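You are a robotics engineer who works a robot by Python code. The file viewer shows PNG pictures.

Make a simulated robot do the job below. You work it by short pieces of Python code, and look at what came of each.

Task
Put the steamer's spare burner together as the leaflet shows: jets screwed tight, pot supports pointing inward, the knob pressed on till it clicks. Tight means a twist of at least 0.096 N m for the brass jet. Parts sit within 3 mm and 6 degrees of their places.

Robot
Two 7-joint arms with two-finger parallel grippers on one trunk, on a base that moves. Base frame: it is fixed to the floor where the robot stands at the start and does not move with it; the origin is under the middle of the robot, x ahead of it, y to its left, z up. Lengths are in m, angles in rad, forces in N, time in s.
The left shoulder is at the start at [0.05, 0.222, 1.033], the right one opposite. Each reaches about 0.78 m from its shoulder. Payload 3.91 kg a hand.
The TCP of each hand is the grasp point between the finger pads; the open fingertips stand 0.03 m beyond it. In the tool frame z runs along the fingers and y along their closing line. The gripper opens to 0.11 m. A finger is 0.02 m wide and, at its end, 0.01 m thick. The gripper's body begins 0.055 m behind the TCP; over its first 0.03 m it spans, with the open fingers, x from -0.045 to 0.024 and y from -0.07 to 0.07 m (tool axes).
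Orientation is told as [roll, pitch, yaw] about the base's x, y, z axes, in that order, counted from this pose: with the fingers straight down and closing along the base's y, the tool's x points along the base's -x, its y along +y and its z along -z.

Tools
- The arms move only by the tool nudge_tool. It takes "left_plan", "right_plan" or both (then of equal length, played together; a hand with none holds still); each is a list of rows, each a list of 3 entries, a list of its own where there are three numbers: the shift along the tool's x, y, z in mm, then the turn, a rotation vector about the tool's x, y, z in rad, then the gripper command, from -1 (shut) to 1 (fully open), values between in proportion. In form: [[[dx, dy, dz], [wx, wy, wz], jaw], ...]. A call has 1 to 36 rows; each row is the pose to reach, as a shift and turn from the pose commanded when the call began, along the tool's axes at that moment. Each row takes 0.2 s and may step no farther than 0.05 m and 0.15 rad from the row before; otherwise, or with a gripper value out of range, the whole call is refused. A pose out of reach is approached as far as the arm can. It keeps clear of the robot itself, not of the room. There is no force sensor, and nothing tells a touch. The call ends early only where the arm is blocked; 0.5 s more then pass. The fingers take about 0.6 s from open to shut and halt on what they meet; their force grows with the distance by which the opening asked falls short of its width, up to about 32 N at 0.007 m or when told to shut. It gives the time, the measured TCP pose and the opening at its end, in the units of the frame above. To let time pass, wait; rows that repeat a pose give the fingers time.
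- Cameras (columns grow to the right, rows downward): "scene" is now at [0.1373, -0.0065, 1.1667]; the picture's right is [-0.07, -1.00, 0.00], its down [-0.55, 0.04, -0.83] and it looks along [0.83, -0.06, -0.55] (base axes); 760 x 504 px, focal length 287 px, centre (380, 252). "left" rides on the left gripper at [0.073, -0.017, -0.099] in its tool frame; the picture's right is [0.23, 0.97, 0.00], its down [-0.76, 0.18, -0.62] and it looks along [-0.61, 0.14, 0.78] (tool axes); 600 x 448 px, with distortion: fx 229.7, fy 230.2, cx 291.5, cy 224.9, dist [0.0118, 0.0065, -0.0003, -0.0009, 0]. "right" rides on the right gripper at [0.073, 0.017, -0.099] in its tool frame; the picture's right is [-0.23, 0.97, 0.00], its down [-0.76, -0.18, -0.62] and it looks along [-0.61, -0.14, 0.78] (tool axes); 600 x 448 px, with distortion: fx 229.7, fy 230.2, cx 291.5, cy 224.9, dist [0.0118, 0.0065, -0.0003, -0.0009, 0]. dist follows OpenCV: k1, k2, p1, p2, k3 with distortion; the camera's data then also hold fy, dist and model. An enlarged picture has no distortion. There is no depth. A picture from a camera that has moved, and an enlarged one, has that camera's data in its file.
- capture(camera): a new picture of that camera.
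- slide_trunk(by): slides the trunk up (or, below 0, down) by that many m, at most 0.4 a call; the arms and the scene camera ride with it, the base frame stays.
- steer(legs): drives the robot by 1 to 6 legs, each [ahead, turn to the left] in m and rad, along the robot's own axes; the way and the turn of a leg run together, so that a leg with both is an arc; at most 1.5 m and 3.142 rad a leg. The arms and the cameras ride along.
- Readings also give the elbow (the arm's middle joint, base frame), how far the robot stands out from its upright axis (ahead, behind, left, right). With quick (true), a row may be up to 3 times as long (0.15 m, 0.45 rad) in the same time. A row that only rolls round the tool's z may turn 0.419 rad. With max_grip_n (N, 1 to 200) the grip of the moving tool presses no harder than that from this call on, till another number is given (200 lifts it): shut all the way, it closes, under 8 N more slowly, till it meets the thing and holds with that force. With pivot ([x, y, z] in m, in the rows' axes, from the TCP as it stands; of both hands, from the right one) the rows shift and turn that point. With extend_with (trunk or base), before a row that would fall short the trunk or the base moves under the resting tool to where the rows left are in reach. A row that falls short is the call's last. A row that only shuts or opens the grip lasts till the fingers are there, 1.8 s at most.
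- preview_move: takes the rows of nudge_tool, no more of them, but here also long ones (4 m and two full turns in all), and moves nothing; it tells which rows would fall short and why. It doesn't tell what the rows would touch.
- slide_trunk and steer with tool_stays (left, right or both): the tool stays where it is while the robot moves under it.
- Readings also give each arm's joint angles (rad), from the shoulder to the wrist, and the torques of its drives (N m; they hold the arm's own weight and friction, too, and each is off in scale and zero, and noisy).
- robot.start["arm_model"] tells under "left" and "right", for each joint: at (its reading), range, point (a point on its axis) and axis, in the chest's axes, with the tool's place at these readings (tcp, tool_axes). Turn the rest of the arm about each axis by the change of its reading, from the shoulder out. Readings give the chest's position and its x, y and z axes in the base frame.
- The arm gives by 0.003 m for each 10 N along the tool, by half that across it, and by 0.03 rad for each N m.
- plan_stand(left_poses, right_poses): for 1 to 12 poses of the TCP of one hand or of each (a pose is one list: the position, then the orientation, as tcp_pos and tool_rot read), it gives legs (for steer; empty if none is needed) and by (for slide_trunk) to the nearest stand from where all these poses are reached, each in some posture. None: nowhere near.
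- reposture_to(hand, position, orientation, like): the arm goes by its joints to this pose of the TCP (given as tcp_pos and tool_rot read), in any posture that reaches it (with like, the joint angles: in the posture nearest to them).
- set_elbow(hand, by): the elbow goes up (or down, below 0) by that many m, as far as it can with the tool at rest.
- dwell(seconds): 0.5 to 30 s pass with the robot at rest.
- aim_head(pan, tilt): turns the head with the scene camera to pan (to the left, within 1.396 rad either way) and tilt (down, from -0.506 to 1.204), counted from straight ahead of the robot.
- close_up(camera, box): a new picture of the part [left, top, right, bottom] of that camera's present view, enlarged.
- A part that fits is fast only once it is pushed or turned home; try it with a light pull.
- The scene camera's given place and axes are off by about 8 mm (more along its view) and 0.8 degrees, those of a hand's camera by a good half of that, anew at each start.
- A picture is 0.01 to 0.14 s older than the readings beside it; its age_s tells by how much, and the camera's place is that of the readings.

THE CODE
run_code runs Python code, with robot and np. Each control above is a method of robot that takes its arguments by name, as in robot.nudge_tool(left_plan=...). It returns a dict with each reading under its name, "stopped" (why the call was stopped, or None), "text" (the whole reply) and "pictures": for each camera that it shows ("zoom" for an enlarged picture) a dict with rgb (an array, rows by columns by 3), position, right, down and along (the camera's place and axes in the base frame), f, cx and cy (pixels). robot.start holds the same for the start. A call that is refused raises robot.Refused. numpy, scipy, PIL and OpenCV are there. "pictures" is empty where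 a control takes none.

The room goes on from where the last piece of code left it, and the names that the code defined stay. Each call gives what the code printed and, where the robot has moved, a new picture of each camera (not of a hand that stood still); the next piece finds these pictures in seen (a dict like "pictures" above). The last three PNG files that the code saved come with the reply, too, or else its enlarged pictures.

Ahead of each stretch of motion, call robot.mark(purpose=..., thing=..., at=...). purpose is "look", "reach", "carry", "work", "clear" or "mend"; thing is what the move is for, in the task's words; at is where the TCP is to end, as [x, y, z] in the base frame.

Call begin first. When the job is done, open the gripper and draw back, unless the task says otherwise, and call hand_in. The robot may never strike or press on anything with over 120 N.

Request:
begin()

```text
The code runs in /workdir/runs/start0.
time: 0.0
left_tcp_pos: [0.388, 0.1097, 1.1549]
left_tool_rot: [0.001, 0.0, 0.003]
left_gripper_width: 0.11
left_joint angles: [2.26, 0.447, -1.491, 1.405, -0.972, 2.011, -2.018]
left_joint torques: [11.11, 0.25, 4.37, -2.48, 0.16, -0.12, -0.08]
left_elbow: [0.2649, 0.3335, 1.2109]
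right_tcp_pos: [0.3044, -0.1539, 1.1265]
right_tool_rot: [-0.001, -0.002, 0.001]
right_gripper_width: 0.11
right_joint angles: [2.224, 0.709, -1.337, 1.84, -0.852, 2.011, -1.78]
right_joint torques: [8.78, -1.92, 4.44, -2.37, 0.11, -0.03, 0.02]
right_elbow: [0.2361, -0.3996, 1.1821]
trunk travel left (down, up): [-0.275, 0.207]
robot x, y, heading: [0.0013, -0.001, 0.006]
stands out: [0.434, 0.293, 0.397, 0.466]
chest position: [-0.0002, 0.0004, 1.0323]
chest axes: [[1.0, 0.0, 0.0], [0.0, 1.0, 0.0], [0.0, 0.0, 1.0]]
head pan, tilt: [-0.068, 0.586]
at 0 s; pictures: scene, right, left
```

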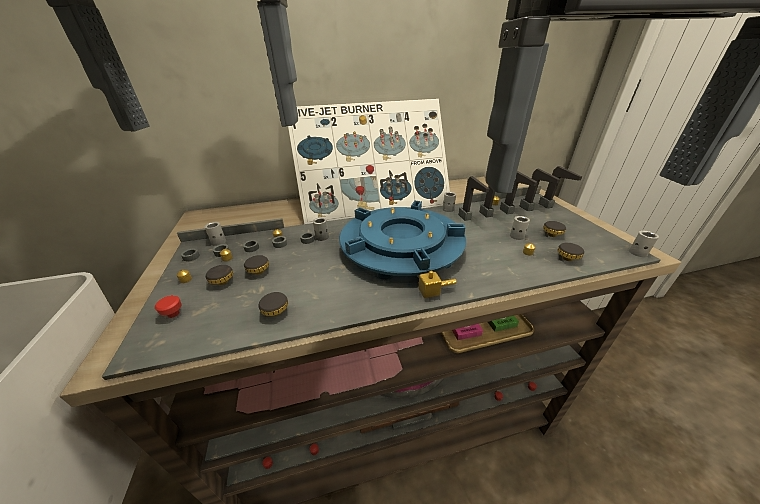

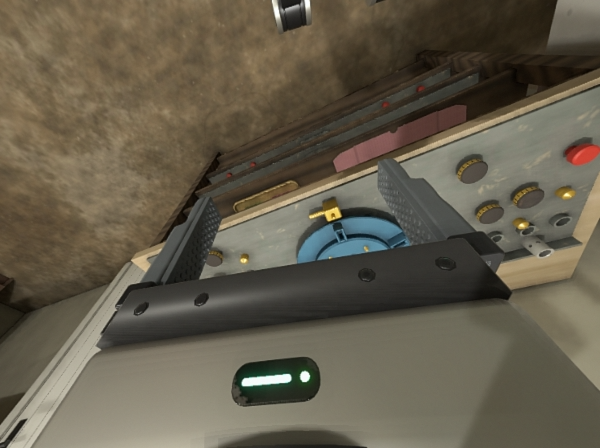

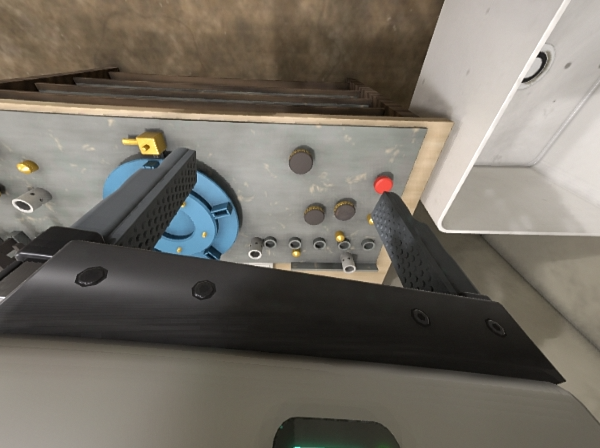

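```python
from PIL import Image
print(robot.start.keys())
print(robot.start['arm_model'])
def save(p,name): Image.fromarray(np.asarray(p['rgb']).astype(np.uint8)).save(name)
r=robot.close_up(camera='scene',box=[285,95,455,225]); print(r['text']); save(r['pictures']['zoom'],'a.png')
print({k:v for k,v in r['pictures']['zoom'].items() if k!='rgb'}, r['pictures']['zoom']['rgb'].shape)
r=robot.close_up(camera='scene',box=[140,200,340,330]); save(r['pictures']['zoom'],'b.png')
r=robot.close_up(camera='scene',box=[330,185,490,305]); save(r['pictures']['zoom'],'c.png')
```

```text
dict_keys(['stopped', 'text', 'time', 'left_tcp_pos', 'left_tool_rot', 'left_gripper_width', 'left_joint angles', 'left_joint torques', 'left_elbow', 'right_tcp_pos', 'right_tool_rot', 'right_gripper_width', 'right_joint angles', 'right_joint torques', 'right_elbow', 'trunk travel left (down, up)', 'robot x, y, heading', 'stands out', 'chest position', 'chest axes', 'head pan, tilt', 'pictures', 'arm_model'])
{'left': {'at': [2.25968, 0.44715, -1.49034, 1.40586, -0.97162, 2.00992, -2.01795], 'range': [[-1.15192, 2.96706], [-0.40143, 2.56563], [-2.56563, 2.56563], [0.03491, 2.51327], [-2.86234, 2.86234], [-2.00713, 2.00713], [-3.00197, 3.00197]], 'point': [[0.05, 0.1578, 0.0], [0.05, 0.2222, 0.0], [0.1121, 0.2608, 0.0512], [0.2628, 0.333, 0.1773], [0.3117, 0.2693, 0.2267], [0.3885, 0.1096, 0.3101], [0.3885, 0.1096, 0.2551]], 'axis': [[0.0, -1.0, 0.0], [-0.6357, 0.0, 0.7719], [-0.696, -0.4325, -0.5732], [0.6605, -0.0725, -0.7473], [-0.3921, 0.8155, -0.4256], [0.9012, 0.4333, 0.0], [-0.0002, 0.0005, 1.0]], 'slides': [False, False, False, False, False, False, False], 'tcp': [0.3885, 0.1095, 0.1201], 'tool_axes': [[-1.0, -0.0011, -0.0002], [-0.0011, 1.0, -0.0005], [0.0002, -0.0005, -1.0]]}, 'right': {'at':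 [2.2239, 0.70791, -1.3364, 1.8401, -0.85172, 2.00992, -1.77989], 'range': [[-1.15192, 2.96706], [-0.40143, 2.56563], [-2.56563, 2.56563], [0.03491, 2.51327], [-2.86234, 2.86234], [-2.00713, 2.00713], [-3.00197, 3.00197]], 'point': [[0.05, -0.1578, 0.0], [0.05, -0.2222, 0.0], [0.1039, -0.2803, 0.0412], [0.2368, -0.401, 0.1488], [0.2676, -0.328, 0.1999], [0.3044, -0.1546, 0.2832], [0.3044, -0.1546, 0.2282]], 'axis': [[0.0, -1.0, 0.0], [0.6077, 0.0, -0.7942], [0.6034, -0.6502, 0.4617], [-0.711, -0.1764, 0.6807], [0.1877, 0.8853, 0.4254], [-0.9782, 0.2075, -0.0003], [0.0003, 0.0002, -1.0]], 'slides': [False, False, False, False, False, False, False], 'tcp': [0.3045, -0.1546, 0.0932], 'tool_axes': [[-1.0, -0.0001, -0.0003], [-0.0001, 1.0, 0.0002], [0.0003, 0.0002, -1.0]]}}
3.88 times; it has an f, cx and cy of its own
{'position': array([ 0.1373, -0.0065,  1.1667]), 'right': array([-0.0673, -0.9977,  0.    ]), 'down': array([-0.552 ,  0.0372, -0.833 ]), 'along': array([ 0.8311, -0.0561, -0.5532]), 'f': 1114.2, 'cx': 418.8, 'cy': 608.7, 'age_s': 0.103} (504, 760, 3)
at 0 s; pictures: a.png, b.png, c.png
```

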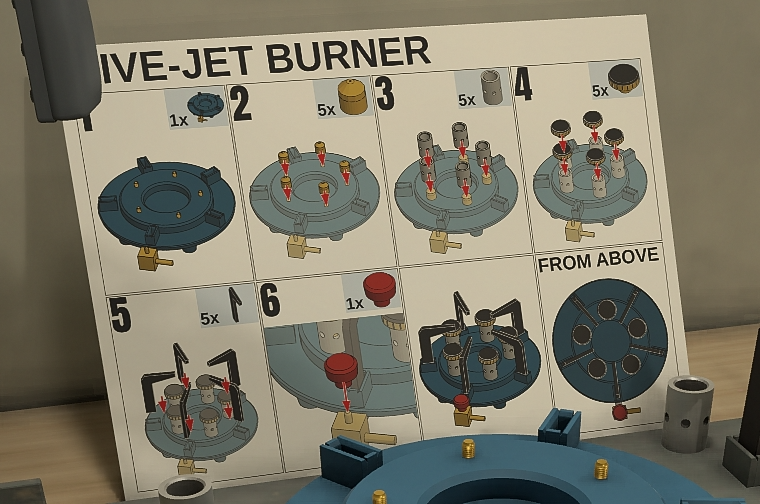

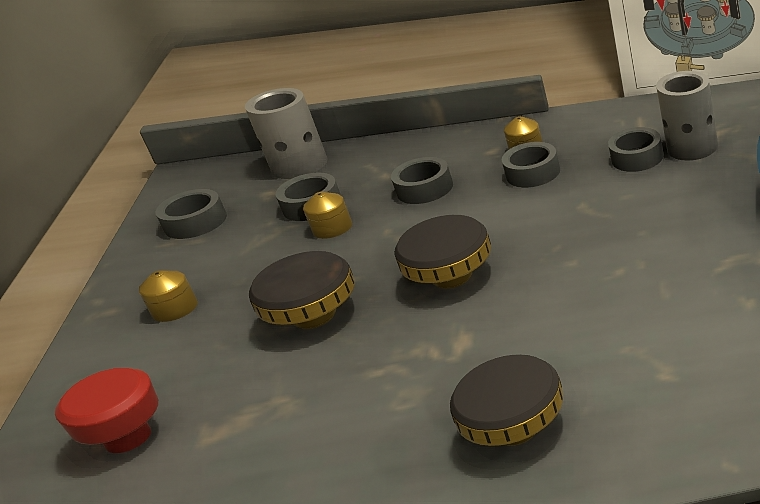

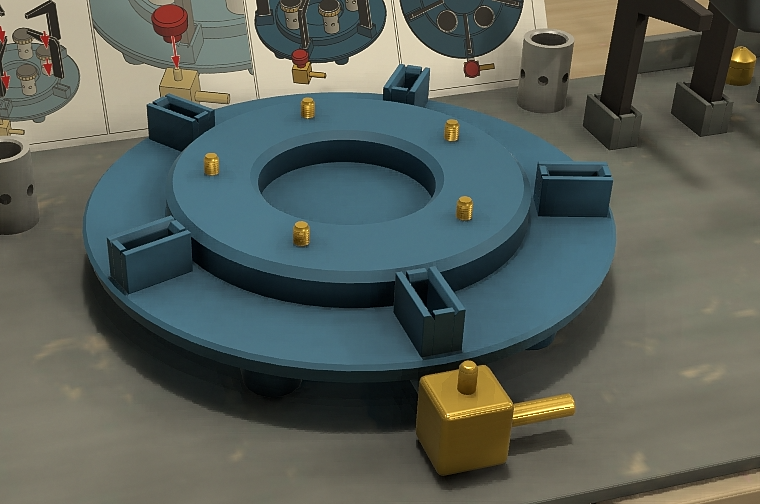

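```python
r=robot.close_up(camera='scene',box=[440,150,680,290]); save(r['pictures']['zoom'],'a.png')
r=robot.close_up(camera='scene',box=[325,105,450,170]); save(r['pictures']['zoom'],'b.png')
r=robot.close_up(camera='scene',box=[295,155,455,225]); save(r['pictures']['zoom'],'c.png')
```

```text
at 0 s; pictures: a.png, b.png, c.png
```

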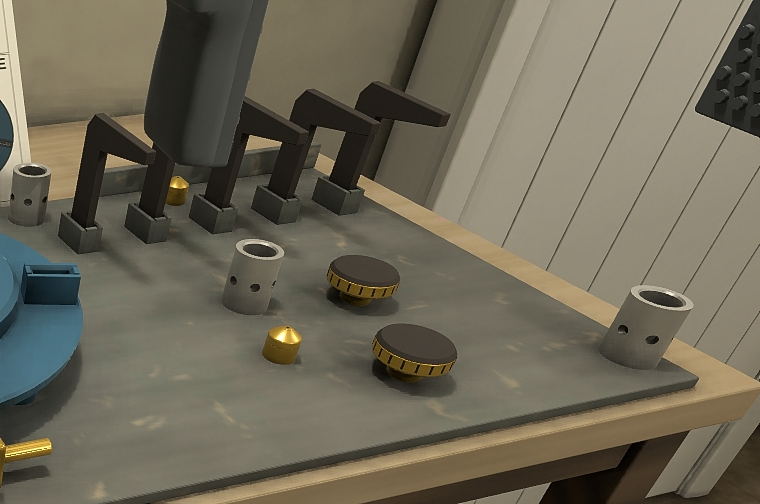

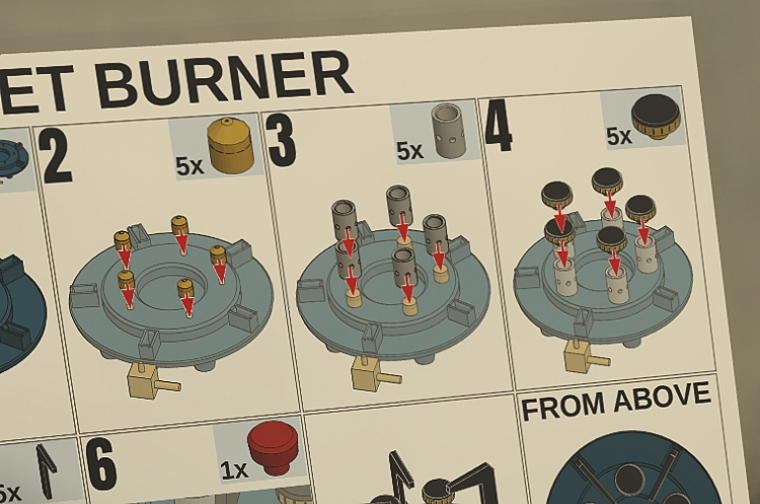

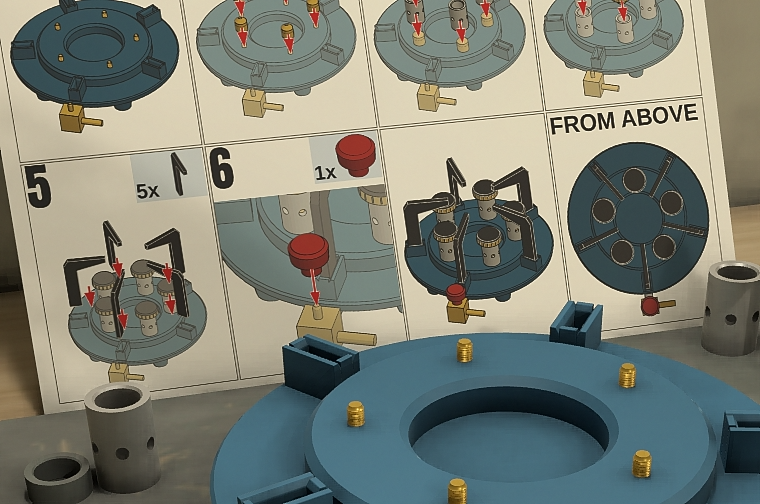

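```python
P0={}
for c in ['scene','left','right']:
    r=robot.capture(camera=c); P0[c]=r['pictures'][c]
    print(c,{k:v for k,v in P0[c].items() if k!='rgb'})
r=robot.close_up(camera='left',box=[220,130,420,290]); ZL1=r['pictures']['zoom']; save(ZL1,'a.png')
print({k:v for k,v in ZL1.items() if k!='rgb'},ZL1['rgb'].shape)
r=robot.close_up(camera='left',box=[0,110,250,290]); ZL2=r['pictures']['zoom']; save(ZL2,'b.png')
r=robot.close_up(camera='right',box=[190,170,420,290]); ZR1=r['pictures']['zoom']; save(ZR1,'c.png')
```

```text
scene {'position': array([ 0.1373, -0.0065,  1.1667]), 'right': array([-0.0673, -0.9977,  0.    ]), 'down': array([-0.552 ,  0.0372, -0.833 ]), 'along': array([ 0.8311, -0.0561, -0.5532]), 'f': 287.4, 'cx': 380.0, 'cy': 252.0, 'age_s': 0.103}
left {'position': array([0.3167, 0.0915, 1.2518]), 'right': array([-2.271e-01,  9.739e-01, -2.000e-04]), 'down': array([0.7612, 0.1776, 0.6237]), 'along': array([ 0.6075,  0.1414, -0.7817]), 'f': 229.7, 'cx': 291.5, 'cy': 224.9, 'fy': 230.2, 'dist': array([ 0.0118,  0.0065, -0.0003, -0.0009,  0.    ]), 'model': 'radial', 'age_s': 0.094}
right {'position': array([ 0.2316, -0.1371,  1.2247]), 'right': array([2.277e-01, 9.738e-01, 7.000e-04]), 'down': array([ 0.7615, -0.1785,  0.6231]), 'along': array([ 0.6069, -0.1414, -0.7822]), 'f': 229.7, 'cx': 291.5, 'cy': 224.9, 'fy': 230.2, 'dist': array([ 0.0118,  0.0065, -0.0003, -0.0009,  0.    ]), 'model': 'radial', 'age_s': 0.105}
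{'position': array([0.3167, 0.0915, 1.2518]), 'right': array([-2.271e-01,  9.739e-01, -2.000e-04]), 'down': array([0.7612, 0.1776, 0.6237]), 'along': array([ 0.6075,  0.1414, -0.7817]), 'f': 644.4, 'cx': 220.3, 'cy': 264.8, 'age_s': 0.094} (447, 600, 3)
at 0 s; pictures: a.png, b.png, c.png
```

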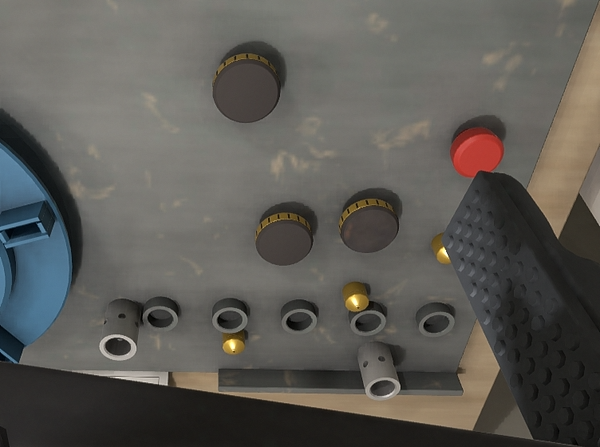

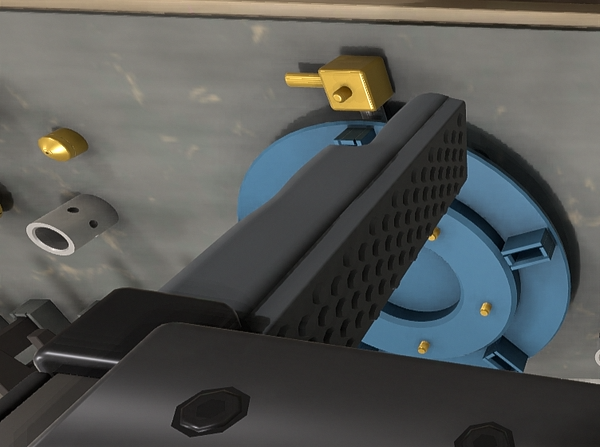

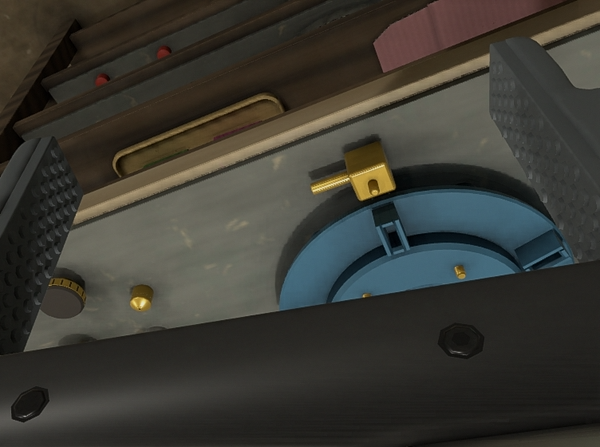

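```python
import cv2
from scipy.spatial.transform import Rotation as Rot
np.set_printoptions(precision=4,suppress=True,linewidth=150)
def ray(p,u,v):
    if 'dist' in p and p.get('dist') is not None:
        K=np.array([[p['f'],0,p['cx']],[0,p['fy'],p['cy']],[0,0,1]])
        x,y=cv2.undistortPoints(np.array([[[u,v]]],float),K,np.array(p['dist']))[0,0]
    else:
        x=(u-p['cx'])/p['f']; y=(v-p['cy'])/p['f']
    d=p['right']*x+p['down']*y+p['along']
    return np.array(p['position']),d/np.linalg.norm(d)
def proj(p,X):
    d=np.array(X)-p['position']
    x,y,z=d@p['right'],d@p['down'],d@p['along']
    x/=z;y/=z
    if 'dist' in p and p.get('dist') is not None:
        k1,k2,p1,p2,k3=p['dist'];r2=x*x+y*y;s=1+k1*r2+k2*r2*r2
        x,y=x*s+2*p1*x*y+p2*(r2+2*x*x),y*s+p1*(r2+2*y*y)+2*p2*x*y
        return np.array([p['cx']+p['f']*x,p['cy']+p['fy']*y])
    return np.array([p['cx']+p['f']*x,p['cy']+p['f']*y])
def onz(p,u,v,z):
    o,d=ray(p,u,v); return o+d*(z-o[2])/d[2]
def tri(obs):
    A=np.zeros((3,3));b=np.zeros(3);R=[ray(*o) for o in obs]
    for o,d in R:
        M=np.eye(3)-np.outer(d,d);A+=M;b+=M@o
    X=np.linalg.solve(A,b)
    return X,[round(1000*np.linalg.norm(np.cross(X-o,d)),1) for o,d in R]
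ZS1=robot.close_up(camera='scene',box=[140,200,340,330])['pictures']['zoom']
ZS2=robot.close_up(camera='scene',box=[330,185,490,305])['pictures']['zoom']
ZS3=robot.close_up(camera='scene',box=[440,150,680,290])['pictures']['zoom']
print('valve top',tri([(ZS2,468,366),(ZL2,339,97),(ZR1,375,191)]))
print('knob',tri([(ZS1,107,393),(ZL1,478,155)]))
print('capA',tri([(ZS1,505,390),(ZL1,246,92)]))
print('capB',tri([(ZS1,441,239),(ZL1,284,242)]))
print('capC',tri([(ZS1,300,278),(ZL1,369,230)]))
print('jet1',tri([(ZS1,325,194),(ZL1,357,302)]))
print('jet2',tri([(ZS1,520,119),(ZL1,233,349)]))
print('tube1',tri([(ZS1,275,100),(ZL1,382,388)]))
print('tube2',tri([(ZS1,683,81),(ZL1,118,347)]))
print('jetR',tri([(ZS3,287,328),(ZL2,45,149),(ZR1,140,306)]))
print('tubeR',tri([(ZS3,260,248),(ZL2,50,238)]))
print('stud L',tri([(ZS2,211,156),(ZL2,485,311)]))
print('stud back',tri([(ZS2,307,101),(ZL2,423,349)]))
print('stud front',tri([(ZS2,301,225),(ZR1,461,274)]))
print('ring',tri([(ZS1,419,168),(ZL1,299,321)]))
```

```text
valve top (array([ 0.511 , -0.1169,  0.8704]), [np.float64(2.7), np.float64(1.6), np.float64(2.8)])
knob (array([0.4957, 0.3143, 0.8464]), [np.float64(5.9), np.float64(5.9)])
capA (array([0.4872, 0.1452, 0.8453]), [np.float64(3.4), np.float64(3.4)])
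capB (array([0.6008, 0.2048, 0.8454]), [np.float64(4.2), np.float64(4.2)])
capC (array([0.5766, 0.2662, 0.8426]), [np.float64(4.6), np.float64(4.6)])
jet1 (array([0.6481, 0.2815, 0.8451]), [np.float64(5.9), np.float64(5.9)])
jet2 (array([0.7301, 0.1954, 0.842 ]), [np.float64(4.2), np.float64(4.2)])
tube1 (array([0.7291, 0.3344, 0.8611]), [np.float64(5.0), np.float64(5.0)])
tube2 (array([0.7256, 0.0935, 0.8663]), [np.float64(3.5), np.float64(3.5)])
jetR (array([ 0.6047, -0.3395,  0.8581]), [np.float64(3.3), np.float64(3.1), np.float64(5.1)])
tubeR (array([ 0.6803, -0.3538,  0.8771]), [np.float64(2.3), np.float64(2.3)])
stud L (array([ 0.6749, -0.0189,  0.8835]), [np.float64(2.8), np.float64(2.8)])
stud back (array([ 0.734 , -0.0734,  0.8841]), [np.float64(2.7), np.float64(2.7)])
stud front (array([ 0.5927, -0.0605,  0.8895]), [np.float64(3.5), np.float64(3.5)])
ring (array([0.6898, 0.2457, 0.8342]), [np.float64(4.7), np.float64(4.7)])
at 0 s; pictures: 014_zoom.png, 015_zoom.png, 016_zoom.png
```

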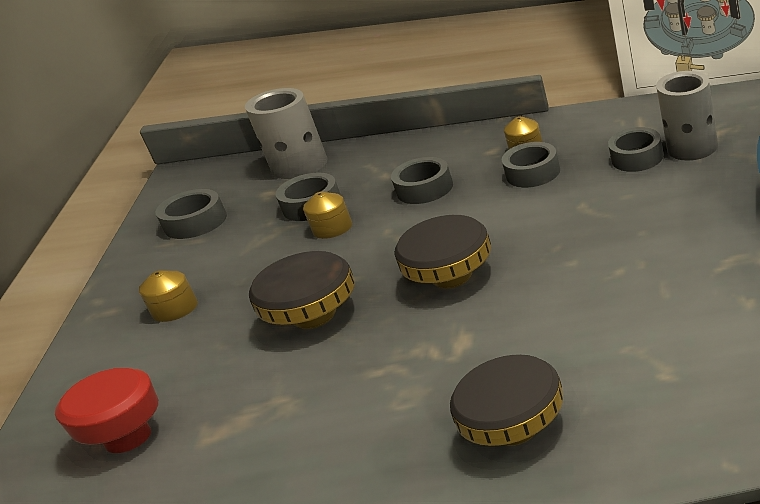

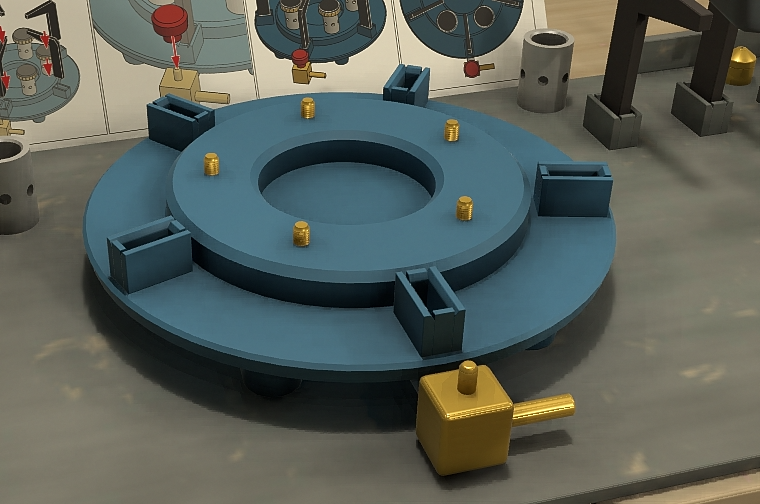

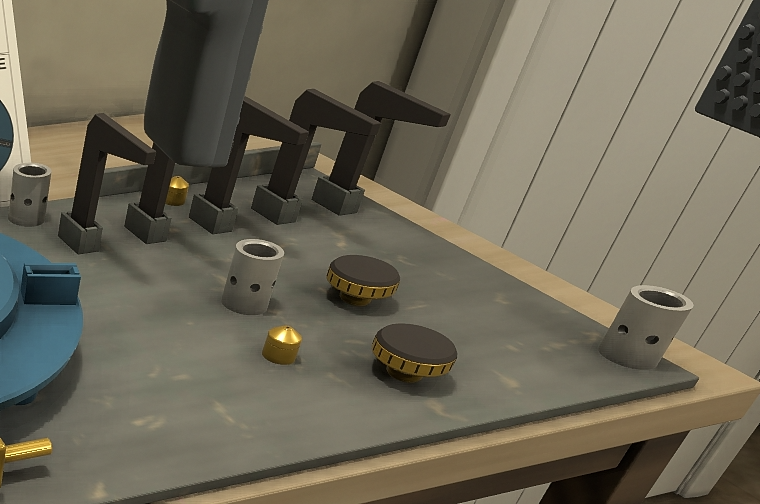

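```python
S=P0['scene']
zt=0.83
for n,(u,v) in dict(FL=(63,396),FR=(681,262),BL=(183,212),matFL=(103,376),matFR=(659,261)).items(): print(n,onz(S,u,v,zt))
L=P0['left']
for n,(u,v) in dict(FL=(452,120),F0=(2,101),matFL=(428,128)).items(): print('L',n,onz(L,u,v,zt))
print('jetR2',onz(ZS3,178,179,0.853),'T3',onz(ZS3,32,170,0.875),'T5',onz(ZS3,661,298,0.875),'CD',onz(ZS3,363,268,0.857),'CE',onz(ZS3,415,342,0.857))
for u,v in [(80,218),(147,212),(213,203),(277,193),(338,185)]: print('holder',onz(ZS3,u,v,0.853))
print('jetL3',onz(ZS1,157,273,0.85))
for u,v in [(211,156),(307,101),(452,123),(465,200),(301,225)]: print('stud',onz(ZS2,u,v,0.886))
print('wheel',onz(P0['right'],292,15,0.05),onz(P0['right'],376,2,0.05))
print('leg', onz(S,545,432,0), onz(S,130,500,0.0))
r=robot.close_up(camera='right',box=[230,0,430,100]); save(r['pictures']['zoom'],'a.png')
def pose(p,yaw=0): return list(p)+[0,0,yaw]
print(robot.plan_stand(left_poses=[pose([0.735,-0.073,0.89]),pose([0.73,0.33,0.86]),pose([0.487,0.145,0.85])],right_poses=[pose([0.735,-0.073,0.89]),pose([0.84,-0.37,0.85]),pose([0.82,-0.53,0.9])]))
```

```text
FL [0.3554 0.3623 0.83  ]
FR [ 0.5661 -0.6425  0.83  ]
BL [0.8719 0.4729 0.83  ]
matFL [0.38   0.3335 0.83  ]
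matFR [ 0.5723 -0.6014  0.83  ]
L FL [0.3592 0.3834 0.83  ]
L F0 [ 0.5037 -0.3392  0.83  ]
L matFL [0.3796 0.3514 0.83  ]
jetR2 [ 0.8621 -0.3784  0.853 ] T3 [ 0.838  -0.2388  0.875 ] T5 [ 0.6026 -0.5818  0.875 ] CD [ 0.6861 -0.4405  0.857 ] CE [ 0.5898 -0.4171  0.857 ]
holder [ 0.7899 -0.2678  0.853 ]
holder [ 0.7974 -0.3257  0.853 ]
holder [ 0.8109 -0.3869  0.853 ]
holder [ 0.8271 -0.4499  0.853 ]
holder [ 0.84   -0.5109  0.853 ]
jetL3 [0.5767 0.3254 0.85  ]
stud [ 0.6731 -0.0212  0.886 ]
stud [ 0.7335 -0.0756  0.886 ]
stud [ 0.7017 -0.1486  0.886 ]
stud [ 0.621  -0.1381  0.886 ]
stud [ 0.6036 -0.0593  0.886 ]
wheel [ 0.1644 -0.118   0.05  ] [0.2025 0.1883 0.05  ]
leg [ 0.6222 -0.6638  0.    ] [0.5164 0.7675 0.    ]
{'stopped': None, 'text': 'legs: None\nby: None', 'legs': None, 'by': None, 'pictures': {}}
at 0 s; pictures: scene, a.png
```

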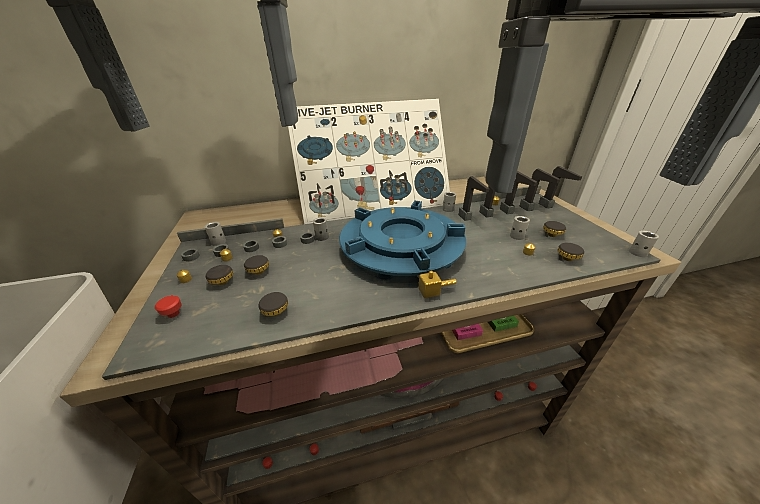

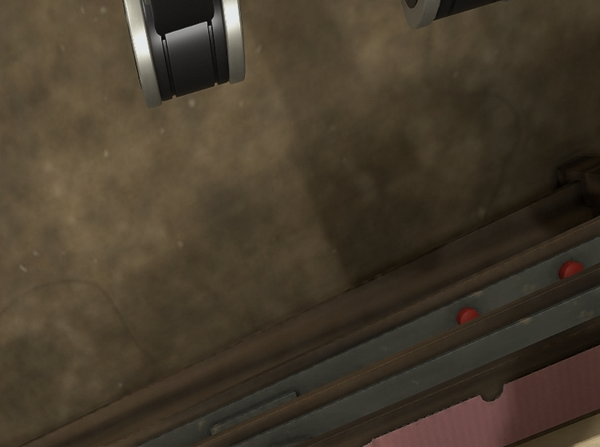

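```python
AM=robot.start['arm_model']
for ps in [([0.735,-0.073,0.89],None),([0.73,0.33,0.86],None),(None,[0.86,-0.378,0.86]),(None,[0.84,-0.51,0.9]),([0.73,0.33,0.86],[0.86,-0.378,0.86]),([0.73,0.195,0.86],[0.86,-0.378,0.86]),([0.95,0.0,0.9],None),([0.85,0.0,0.9],None),([1.05,0.0,0.9],None)]:
    kw={}
    if ps[0]: kw['left_poses']=[pose(ps[0],0.2)]
    if ps[1]: kw['right_poses']=[pose(ps[1],0.2)]
    print(ps,robot.plan_stand(**kw)['text'].replace('\n',' '))
```

```text
([0.735, -0.073, 0.89], None) legs: [[0.0, -0.464], [0.1677, 0.0], [0.0, -0.059]] by: 0.0
([0.73, 0.33, 0.86], None) legs: [[0.15, 0.0], [0.0, -0.524]] by: 0.0
(None, [0.86, -0.378, 0.86]) legs: [[0.0, -1.03], [0.4373, 0.0], [0.0, 2.077]] by: 0.0
(None, [0.84, -0.51, 0.9]) legs: [[0.0, -1.03], [0.4373, 0.0], [0.0, 1.553]] by: 0.0
([0.73, 0.33, 0.86], [0.86, -0.378, 0.86]) legs: None by: None
([0.73, 0.195, 0.86], [0.86, -0.378, 0.86]) legs: None by: None
([0.95, 0.0, 0.9], None) legs: None by: None
([0.85, 0.0, 0.9], None) legs: [[0.0, -0.464], [0.1677, 0.0], [0.0, -0.583]] by: 0.0
([1.05, 0.0, 0.9], None) legs: None by: None
at 0 s; pictures: scene
```

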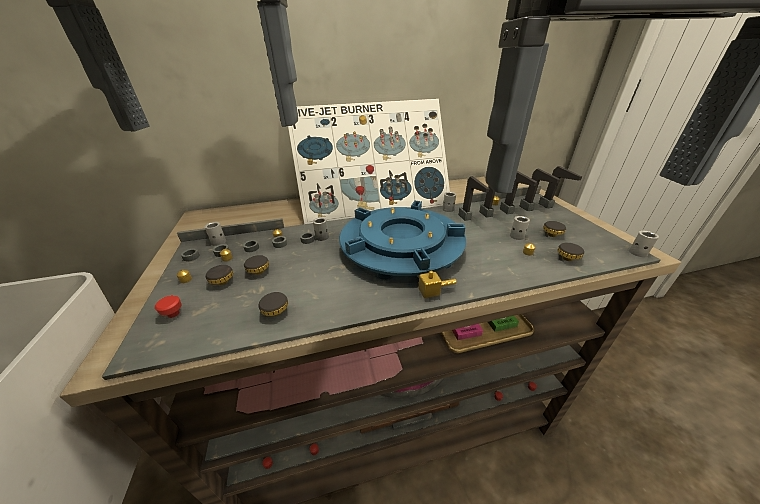

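```python
robot.mark(purpose='look',thing='room between the base and the bench',at=[0.388,0.11,1.155])
r=robot.aim_head(pan=-0.068,tilt=1.2); print(r['text'])
```

```text
time: 1.4
left_tcp_pos: [0.388, 0.1097, 1.1549]
left_tool_rot: [0.001, 0.0, 0.003]
left_gripper_width: 0.11
left_joint angles: [2.26, 0.447, -1.491, 1.405, -0.972, 2.011, -2.018]
left_joint torques: [10.93, 0.41, 4.49, -2.55, 0.18, -0.12, -0.14]
left_elbow: [0.2649, 0.3335, 1.2109]
right_tcp_pos: [0.3044, -0.1538, 1.1265]
right_tool_rot: [-0.001, -0.002, 0.001]
right_gripper_width: 0.11
right_joint angles: [2.224, 0.709, -1.337, 1.84, -0.852, 2.011, -1.78]
right_joint torques: [8.63, -2.03, 4.51, -2.31, 0.13, -0.05, 0.05]
right_elbow: [0.2361, -0.3996, 1.1821]
trunk travel left (down, up): [-0.275, 0.207]
robot x, y, heading: [0.0013, -0.001, 0.006]
stands out: [0.434, 0.293, 0.397, 0.466]
chest position: [-0.0002, 0.0004, 1.0323]
chest axes: [[1.0, 0.0, 0.0], [0.0, 1.0, 0.0], [0.0, 0.0, 1.0]]
head pan, tilt: [-0.068, 1.199]
at 1 s; pictures: scene
```

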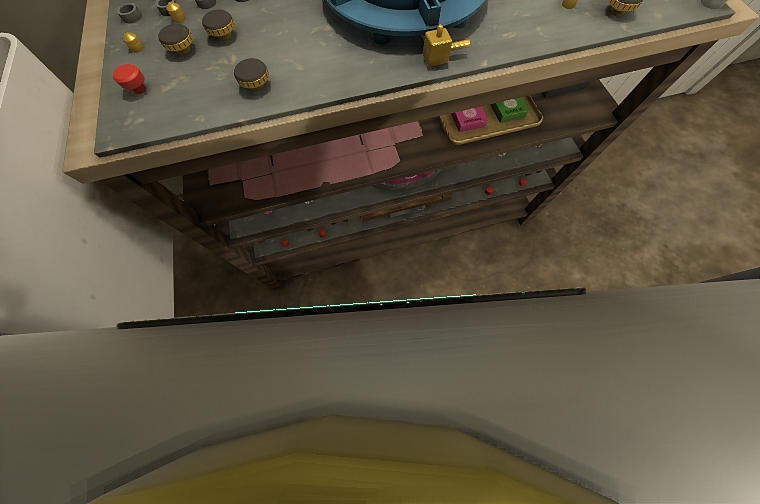

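```python
S2=seen['scene']; print({k:v for k,v in S2.items() if k!='rgb'})
th=0.206; N=np.array([np.cos(th),np.sin(th),0]); T=np.array([-np.sin(th),np.cos(th),0])
def nt(p): return np.array([p@N,p@T,p[2]])
print('FL',nt(tri([(S,63,396),(S2,64,170),(L,452,120)])[0]))
print('FL',nt(onz(S2,64,170,0.822)),nt(onz(S2,757,17,0.822)),nt(onz(L,452,120,0.822)),nt(onz(L,2,101,0.822)))
print('legs',nt(onz(S2,275,288,0)),nt(onz(S2,522,223,0)),nt(onz(S,545,432,0)))
R0=P0['right']
for a,b in [((S2,285,243),(R0,418,88)),((S2,322,233),(R0,386,105)),((S2,489,190),(R0,253,163))]:
    X,e=tri([a,b]); print('shelf red',nt(X),e)
X,e=tri([(S2,247,198),(R0,466,106)]);print('card',nt(X),e)
X,e=tri([(S2,456,144),(R0,297,183)]);print('tray',nt(X),e)
print('chest',[onz(S2,380,302,z) for z in (1.05,0.95,0.82,0.4)])
print('tub',[onz(S2,174,240,z) for z in (0,0.3)], onz(S,88,274,0.7),onz(L,440,230,0.7), tri([(S,88,274),(L,440,230)]))
for z in (0.1,0.3,0.45,0.6): print(z,onz(R0,274,25,z),onz(R0,312,25,z),onz(R0,366,2,z))
r=robot.close_up(camera='scene',box=[170,90,630,330]); save(r['pictures']['zoom'],'a.png')
```

```text
{'position': array([ 0.0996, -0.004 ,  1.1169]), 'right': array([-0.0673, -0.9977,  0.    ]), 'down': array([-0.9297,  0.0627, -0.3629]), 'along': array([ 0.3621, -0.0244, -0.9318]), 'f': 287.4, 'cx': 380.0, 'cy': 252.0, 'age_s': 0.107}
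FL [0.4379 0.3099 0.807 ]
FL [0.4179 0.2922 0.822 ] [ 0.4352 -0.7518  0.822 ] [0.4319 0.307  0.822 ] [ 0.4254 -0.4438  0.822 ]
legs [0.4803 0.3018 0.    ] [ 0.4792 -0.7717  0.    ] [ 0.4733 -0.777   0.    ]
shelf red [0.4986 0.1573 0.3199] [np.float64(2.9), np.float64(2.9)]
shelf red [0.4997 0.0453 0.3278] [np.float64(0.4), np.float64(0.4)]
shelf red [ 0.4677 -0.4648  0.3932] [np.float64(3.1), np.float64(3.1)]
card [0.5112 0.1702 0.5621] [np.float64(1.7), np.float64(1.7)]
tray [ 0.5033 -0.3114  0.6004] [np.float64(7.3), np.float64(7.3)]
chest [array([ 0.1131, -0.0049,  1.05  ]), array([ 0.1332, -0.0063,  0.95  ]), array([ 0.1594, -0.008 ,  0.82  ]), array([ 0.244 , -0.0137,  0.4   ])]
tub [array([0.6469, 0.8344, 0.    ]), array([0.4999, 0.6092, 0.3   ])] [0.7857 0.72   0.7   ] [0.6603 0.6464 0.7   ] (array([0.5612, 0.4766, 0.8618]), [np.float64(6.1), np.float64(6.1)])
0.1 [ 0.178  -0.1892  0.1   ] [ 0.2097 -0.0533  0.1   ] [0.1955 0.1406 0.1   ]
0.3 [ 0.1875 -0.18    0.3   ] [ 0.2136 -0.0682  0.3   ] [0.2019 0.0912 0.3   ]
0.45 [ 0.1947 -0.173   0.45  ] [ 0.2165 -0.0794  0.45  ] [0.2067 0.0541 0.45  ]
0.6 [ 0.2018 -0.1661  0.6   ] [ 0.2194 -0.0906  0.6   ] [0.2115 0.0171 0.6   ]
at 1 s; pictures: a.png
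```

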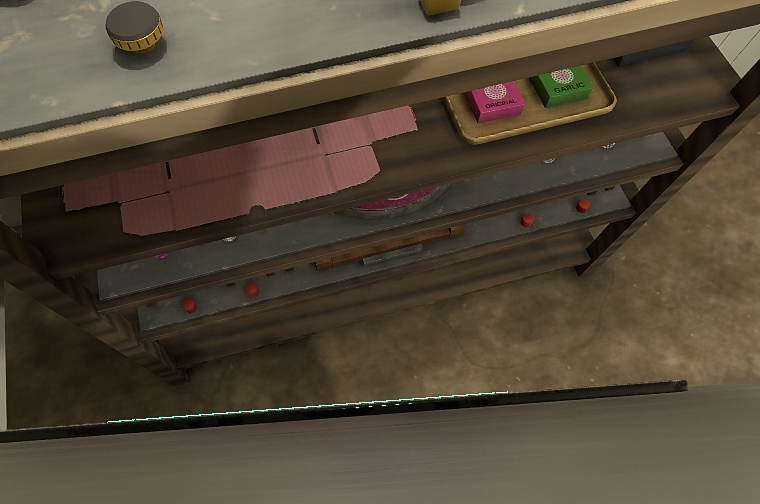

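```python
robot.mark(purpose='reach',thing='stand in front of the burner',at=[0.61,0.01,1.255])
tgt=0.205*N-0.224*T
cd=np.arctan2(tgt[1],tgt[0]); ch=np.hypot(*tgt[:2]); h0=2*cd-th; turn=th-h0; Rr=ch/(2*np.sin(turn/2))
print(h0,turn,Rr*turn)
r=robot.steer(legs=[[0,float(h0)],[float(Rr*turn),float(turn)]]); print(r['stopped'], r['robot x, y, heading'], r['chest position'])
r=robot.slide_trunk(by=0.09)
r=robot.aim_head(pan=0,tilt=0.87); print(r['text'])
print(nt(np.array(r['chest position'])))
```

```text
-1.4533165675584856 1.6593165675584856 0.3414969795657588
stopped in leg 2: the robot was blocked (the scanner: something stands in the base's way); the commanded pose is now the measured one [0.2058, -0.1765, 0.038] [0.2118, -0.1788, 1.0336]
time: 16.0
left_tcp_pos: [0.5974, -0.0543, 1.2432]
left_tool_rot: [0.0, 0.001, 0.039]
left_gripper_width: 0.11
left_joint angles: [2.258, 0.449, -1.489, 1.408, -0.972, 2.011, -2.018]
left_joint torques: [11.24, 0.16, 4.31, -2.73, 0.18, -0.15, -0.15]
left_elbow: [0.4647, 0.1641, 1.3011]
right_tcp_pos: [0.5221, -0.3227, 1.2138]
right_tool_rot: [-0.002, 0.001, 0.038]
right_gripper_width: 0.11
right_joint angles: [2.222, 0.71, -1.335, 1.843, -0.852, 2.011, -1.778]
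right_joint torques: [8.68, -2.0, 4.46, -2.32, 0.12, -0.03, 0.04]
right_elbow: [0.4636, -0.5712, 1.2707]
trunk travel left (down, up): [-0.365, 0.117]
robot x, y, heading: [0.2058, -0.1765, 0.038]
stands out: [0.434, 0.293, 0.398, 0.467]
chest position: [0.2128, -0.1787, 1.1233]
chest axes: [[0.9993, 0.038, 0.0], [-0.038, 0.9993, 0.0], [0.0, 0.0, 1.0]]
head pan, tilt: [0.002, 0.869]
[ 0.1717 -0.2184  1.1233]
at 16 s; pictures: scene, right, left
```

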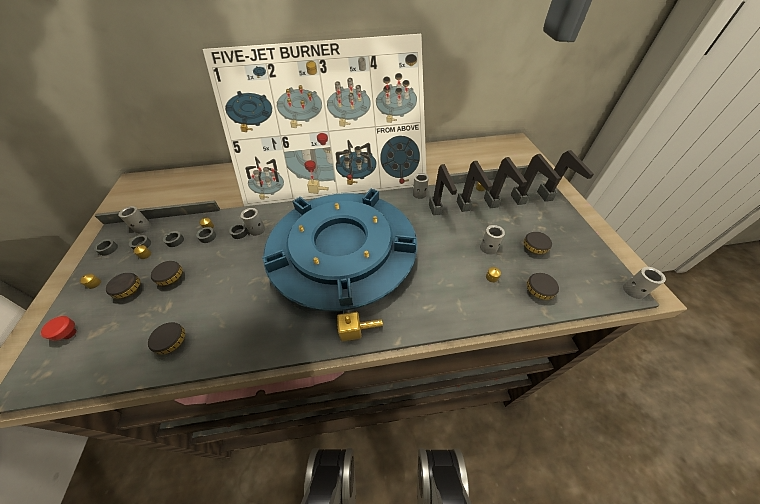

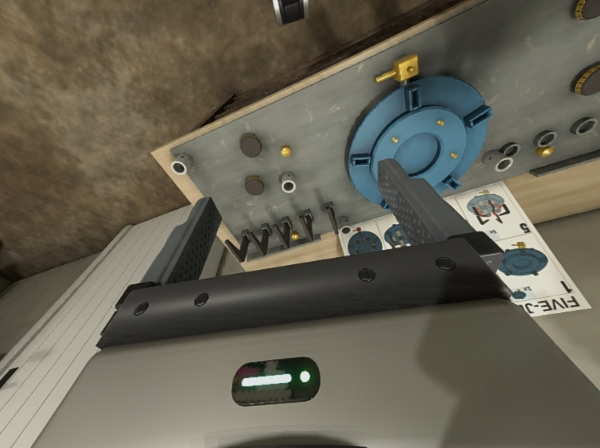

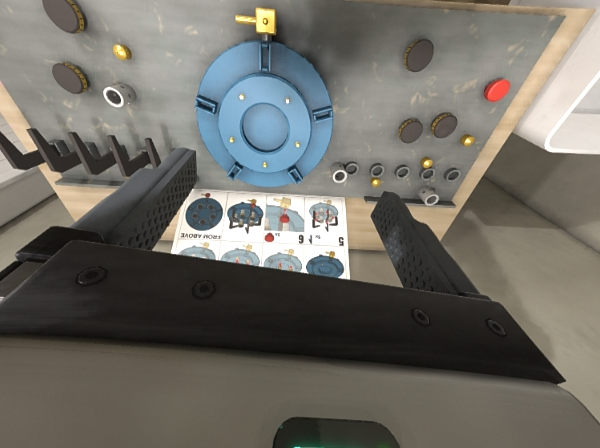

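```python
import time
ST1=r
P1=dict(seen)
def zoom_at(cam,full,X,half=None,z=6):
    u,v=proj(full,X)
    H,W=full['rgb'].shape[:2]
    hw,hh=W/2/z,H/2/z
    u=min(max(u,hw),W-hw); v=min(max(v,hh),H-hh)
    return robot.close_up(camera=cam,box=[float(u-hw),float(v-hh),float(u+hw),float(v+hh)])['pictures']['zoom']
t0=time.time()
A=robot.close_up(camera='left',box=[180,0,350,190])['pictures']['zoom']; save(A,'a.png')
B=robot.close_up(camera='scene',box=[255,180,425,345])['pictures']['zoom']; save(B,'b.png')
C=robot.close_up(camera='scene',box=[410,135,610,265])['pictures']['zoom']; save(C,'c.png')
print(time.time()-t0)
for p in (A,B,C): print({k:v for k,v in p.items() if k!='rgb'},p['rgb'].shape)
```

```text
2.458026647567749
{'position': array([ 0.5251, -0.0744,  1.3411]), 'right': array([-0.2641,  0.9645, -0.0018]), 'down': array([0.7542, 0.2076, 0.623 ]), 'along': array([ 0.6011,  0.1632, -0.7823]), 'f': 552.4, 'cx': 363.0, 'cy': 530.1, 'age_s': 0.091} (447, 600, 3)
{'position': array([ 0.3362, -0.174 ,  1.2307]), 'right': array([ 0.0393, -0.9992,  0.    ]), 'down': array([-0.7637, -0.03  , -0.6449]), 'along': array([ 0.6444,  0.0253, -0.7643]), 'f': 877.9, 'cx': 502.2, 'cy': 219.9, 'age_s': 0.1} (504, 760, 3)
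{'position': array([ 0.3362, -0.174 ,  1.2307]), 'right': array([ 0.0393, -0.9992,  0.    ]), 'down': array([-0.7637, -0.03  , -0.6449]), 'along': array([ 0.6444,  0.0253, -0.7643]), 'f': 1092.1, 'cx': -114.0, 'cy': 449.6, 'age_s': 0.1} (504, 760, 3)
at 16 s; pictures: a.png, b.png, c.png
```

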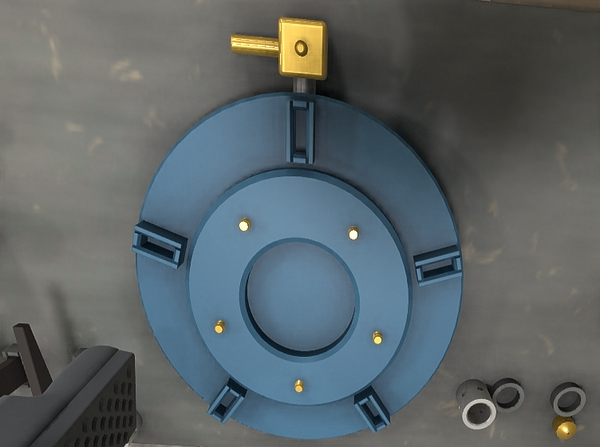

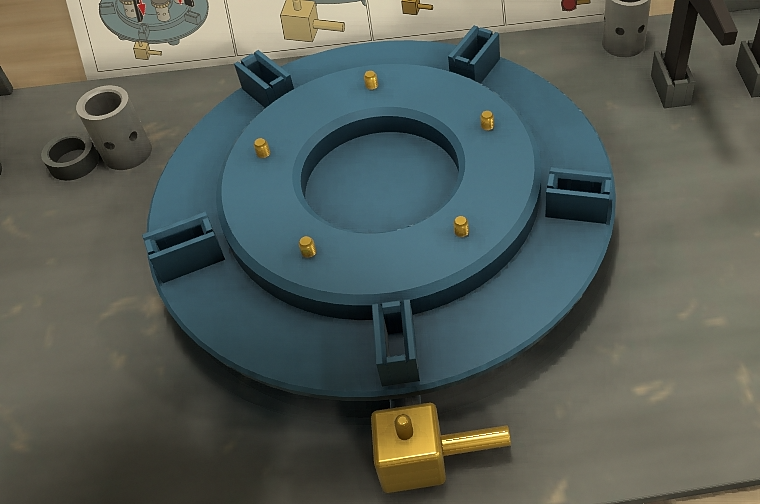

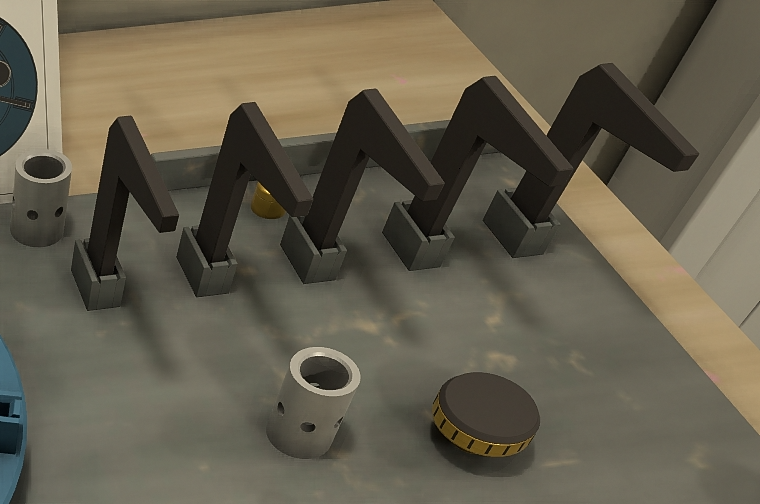

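```python
from scipy import ndimage as ndi
from scipy.optimize import least_squares, minimize
from PIL import ImageDraw
CAL={c:np.zeros(6) for c in ('scene','left','right')}   # dt, dr in camera axes
def camR(p):
    M=np.array([p['right'],p['down'],p['along']]).T
    U,_,Vt=np.linalg.svd(M); return U@Vt
def corr(p,cam,cal=None):
    c=CAL[cam] if cal is None else cal
    M=camR(p); q=dict(p); q['position']=np.array(p['position'])+M@c[:3]
    M2=M@Rot.from_rotvec(c[3:]).as_matrix()
    q['right'],q['down'],q['along']=M2.T
    q['raw']=p; q['cam']=cam
    return q
def projN(p,X):
    d=np.asarray(X)-p['position']
    x,y,z=d@p['right'],d@p['down'],d@p['along']
    x=x/z;y=y/z
    if p.get('dist') is not None:
        k1,k2,p1,p2,k3=p['dist'];r2=x*x+y*y;s=1+k1*r2+k2*r2*r2
        x,y=x*s+2*p1*x*y+p2*(r2+2*x*x),y*s+p1*(r2+2*y*y)+2*p2*x*y
        return np.stack([p['cx']+p['f']*x,p['cy']+p['fy']*y],-1)
    return np.stack([p['cx']+p['f']*x,p['cy']+p['f']*y],-1)
PIXOFF=0.5
def rectify(p,X,half,n=240,ax=None):
    # top-down picture: up = +x, left = +y
    g=(np.arange(n)-(n-1)/2)*2*half/n
    a,b=np.meshgrid(g,g)
    e1,e2=(np.array([0,-1.,0]),np.array([-1.,0,0])) if ax is None else ax
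    W=np.array(X)+a[...,None]*e1+b[...,None]*e2
    uv=(projN(p,W)-PIXOFF).astype(np.float32)
    return cv2.remap(np.asarray(p['rgb']).astype(np.uint8),uv[...,0],uv[...,1],cv2.INTER_CUBIC)
def fitcircle(img,half,rlo,rhi,search,arc=None,sig=1.2):
    n=img.shape[0]; s=n/(2*half)
    f=np.sqrt(img.astype(float)+5)
    gx=np.stack([ndi.gaussian_filter(f[...,k],sig,order=(0,1)) for k in range(3)],-1)
    gy=np.stack([ndi.gaussian_filter(f[...,k],sig,order=(1,0)) for k in range(3)],-1)
    an=np.linspace(0,2*np.pi,120,endpoint=False) if arc is None else np.linspace(arc[0],arc[1],90)
    ca,sa=np.cos(an),np.sin(an); c0=(n-1)/2
    def score(cx,cy,r):
        u=(c0+np.asarray(cx)[...,None]+r*ca).astype(np.float32); v=(c0+np.asarray(cy)[...,None]+r*sa).astype(np.float32)
        sh=u.shape; u=u.reshape(-1,len(an)); v=v.reshape(-1,len(an))
        a=cv2.remap(gx.astype(np.float32),u,v,cv2.INTER_LINEAR); b=cv2.remap(gy.astype(np.float32),u,v,cv2.INTER_LINEAR)
        gn=np.linalg.norm(a*ca[:,None]+b*sa[:,None],axis=-1); gt=np.linalg.norm(-a*sa[:,None]+b*ca[:,None],axis=-1)
        return np.sqrt(np.maximum(gn-gt,0)+1e-4).mean(-1).reshape(sh[:-1])
    g=np.arange(-search*s,search*s+.1,1.5); cx,cy=np.meshgrid(g,g); best=(-1,)
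    for r in np.arange(rlo*s,rhi*s+.01,1.0):
        sc=score(cx,cy,r); i=np.unravel_index(sc.argmax(),sc.shape)
        if sc[i]>best[0]: best=(sc[i],cx[i],cy[i],r)
    o=minimize(lambda x:-score(np.array([x[0]]),np.array([x[1]]),np.clip(x[2],rlo*s,rhi*s))[0],best[1:],method='Nelder-Mead',options=dict(initial_simplex=np.array(best[1:])+np.vstack([np.zeros(3),np.eye(3)*.8]),xatol=.03,fatol=1e-6))
    return o.x[0]/s,o.x[1]/s,np.clip(o.x[2]/s,rlo,rhi),-o.fun
def meas(p,X,rlo,rhi,search=0.008,half=None,arc=None,label='',sig=1.2):
    half=half or rhi+search+0.003
    img=rectify(p,X,half); a,b,r,sc=fitcircle(img,half,rlo,rhi,search,arc,sig)
    Y=np.array(X)+np.array([-b,-a,0]); n=img.shape[0]; s=n/2/half
    im=Image.fromarray(img); d=ImageDraw.Draw(im); c=(n-1)/2
    for t in np.linspace(0,2*np.pi,24,endpoint=False):
        x,y=c+(a+r*np.cos(t))*s,c+(b+r*np.sin(t))*s; d.rectangle([x-.5,y-.5,x+.5,y+.5],fill=(0,255,0))
    d.point([c+a*s,c+b*s],fill=(255,0,255)); d.text((2,2),f'{label} r{r*1000:.1f} s{sc:.2f}',fill=(255,255,0))
    return Y,r,sc,im
def montage(ims,name,cols=5):
    w=max(i.size[0] for i in ims);h=max(i.size[1] for i in ims)
    cols=min(cols,len(ims)); rows=-(-len(ims)//cols); M=Image.new('RGB',(w*cols,h*rows))
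    for k,i in enumerate(ims): M.paste(i,(k%cols*w,k//cols*h))
    M.save(name)
def Z(cam,X,z=6):
    full=corr(FULL[cam],cam); u,v=proj(full,X); H,W=full['rgb'].shape[:2]
    if not(0<u<W and 0<v<H) or (np.array(X)-full['position'])@full['along']<0: return None
    return corr(zoom_at(cam,full,X,z=z),cam)
FULL=dict(P1)
S,L,R=P1['scene'],P1['left'],P1['right']
F={}
raw=dict(T1=[(S,128,213),(L,431,200)],T2=[(S,249,214),(L,339,177),(R,505,164)],T3=[(S,421,179),(R,346,231)],T4=[(S,495,232),(L,113,97),(R,289,186)],T5=[(S,653,275),(R,179,167)],
 CA=[(S,166,336),(L,420,56)],CB=[(S,166,272),(L,412,131)],CC=[(S,123,285),(L,446,126)],CD=[(S,538,242),(L,67,78),(R,253,186)],CE=[(S,543,285),(L,63,13),(R,250,146)],K=[(S,57,327),(L,498,91)],
 J1=[(S,140,247),(L,428,164)],J2=[(S,205,219),(L,376,184)],J3=[(S,86,277),(L,470,142)],J4=[(S,495,271),(L,120,52),(R,285,153)],J5=[(S,481,183),(R,295,238)],
 S0=[(B,371,76),(A,298,387)],S1=[(B,260,143),(A,378,339)],S2=[(B,306,242),(A,354,234)],S3=[(B,461,221),(A,243,225)],S4=[(B,488,116),(A,219,328)],V=[(B,403,420),(A,301,48)],
 R1=[(S,105,245),(L,453,174)],R2=[(S,172,237),(L,402,172)],R3=[(S,205,233),(L,377,170)])
for k,o in raw.items():
    X,e=tri(o); F[k]=X; print(k,X,[float(x) for x in e])
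```

```text
T1 [0.7335 0.3365 0.8532] [4.4, 4.4]
T2 [0.7344 0.0931 0.8549] [3.0, 3.1, 3.3]
T3 [ 0.8477 -0.2423  0.8649] [2.3, 2.3]
T4 [ 0.6874 -0.3594  0.875 ] [1.8, 0.3, 1.7]
T5 [ 0.5976 -0.5636  0.8873] [0.3, 0.3]
CA [0.4922 0.1393 0.8459] [5.9, 5.9]
CB [0.6037 0.2001 0.843 ] [5.9, 5.9]
CC [0.5785 0.2632 0.8379] [7.0, 7.0]
CD [ 0.6843 -0.4405  0.8555] [3.0, 0.7, 3.1]
CE [ 0.5948 -0.4202  0.8536] [2.1, 1.7, 2.1]
K [0.5019 0.3128 0.8398] [6.9, 6.9]
J1 [0.6578 0.2778 0.8414] [6.0, 6.0]
J2 [0.7341 0.19   0.8416] [4.6, 4.6]
J3 [0.5932 0.3364 0.8362] [6.3, 6.3]
J4 [ 0.6237 -0.3539  0.8464] [2.6, 3.5, 3.1]
J5 [ 0.8642 -0.3769  0.8459] [3.1, 3.1]
S0 [ 0.7376 -0.0779  0.8837] [1.7, 1.7]
S1 [ 0.6791 -0.0227  0.8831] [2.5, 2.5]
S2 [ 0.6085 -0.0618  0.8845] [2.5, 2.5]
S3 [ 0.623  -0.1405  0.8879] [1.3, 1.3]
S4 [ 0.7035 -0.15    0.8856] [1.6, 1.6]
V [ 0.5164 -0.1208  0.8762] [2.3, 2.3]
R1 [0.6663 0.3546 0.8341] [6.5, 6.5]
R2 [0.6927 0.2395 0.8322] [4.1, 4.1]
R3 [0.7026 0.1784 0.8353] [4.0, 4.0]
at 16 s; pictures: none, as the robot has not moved
```

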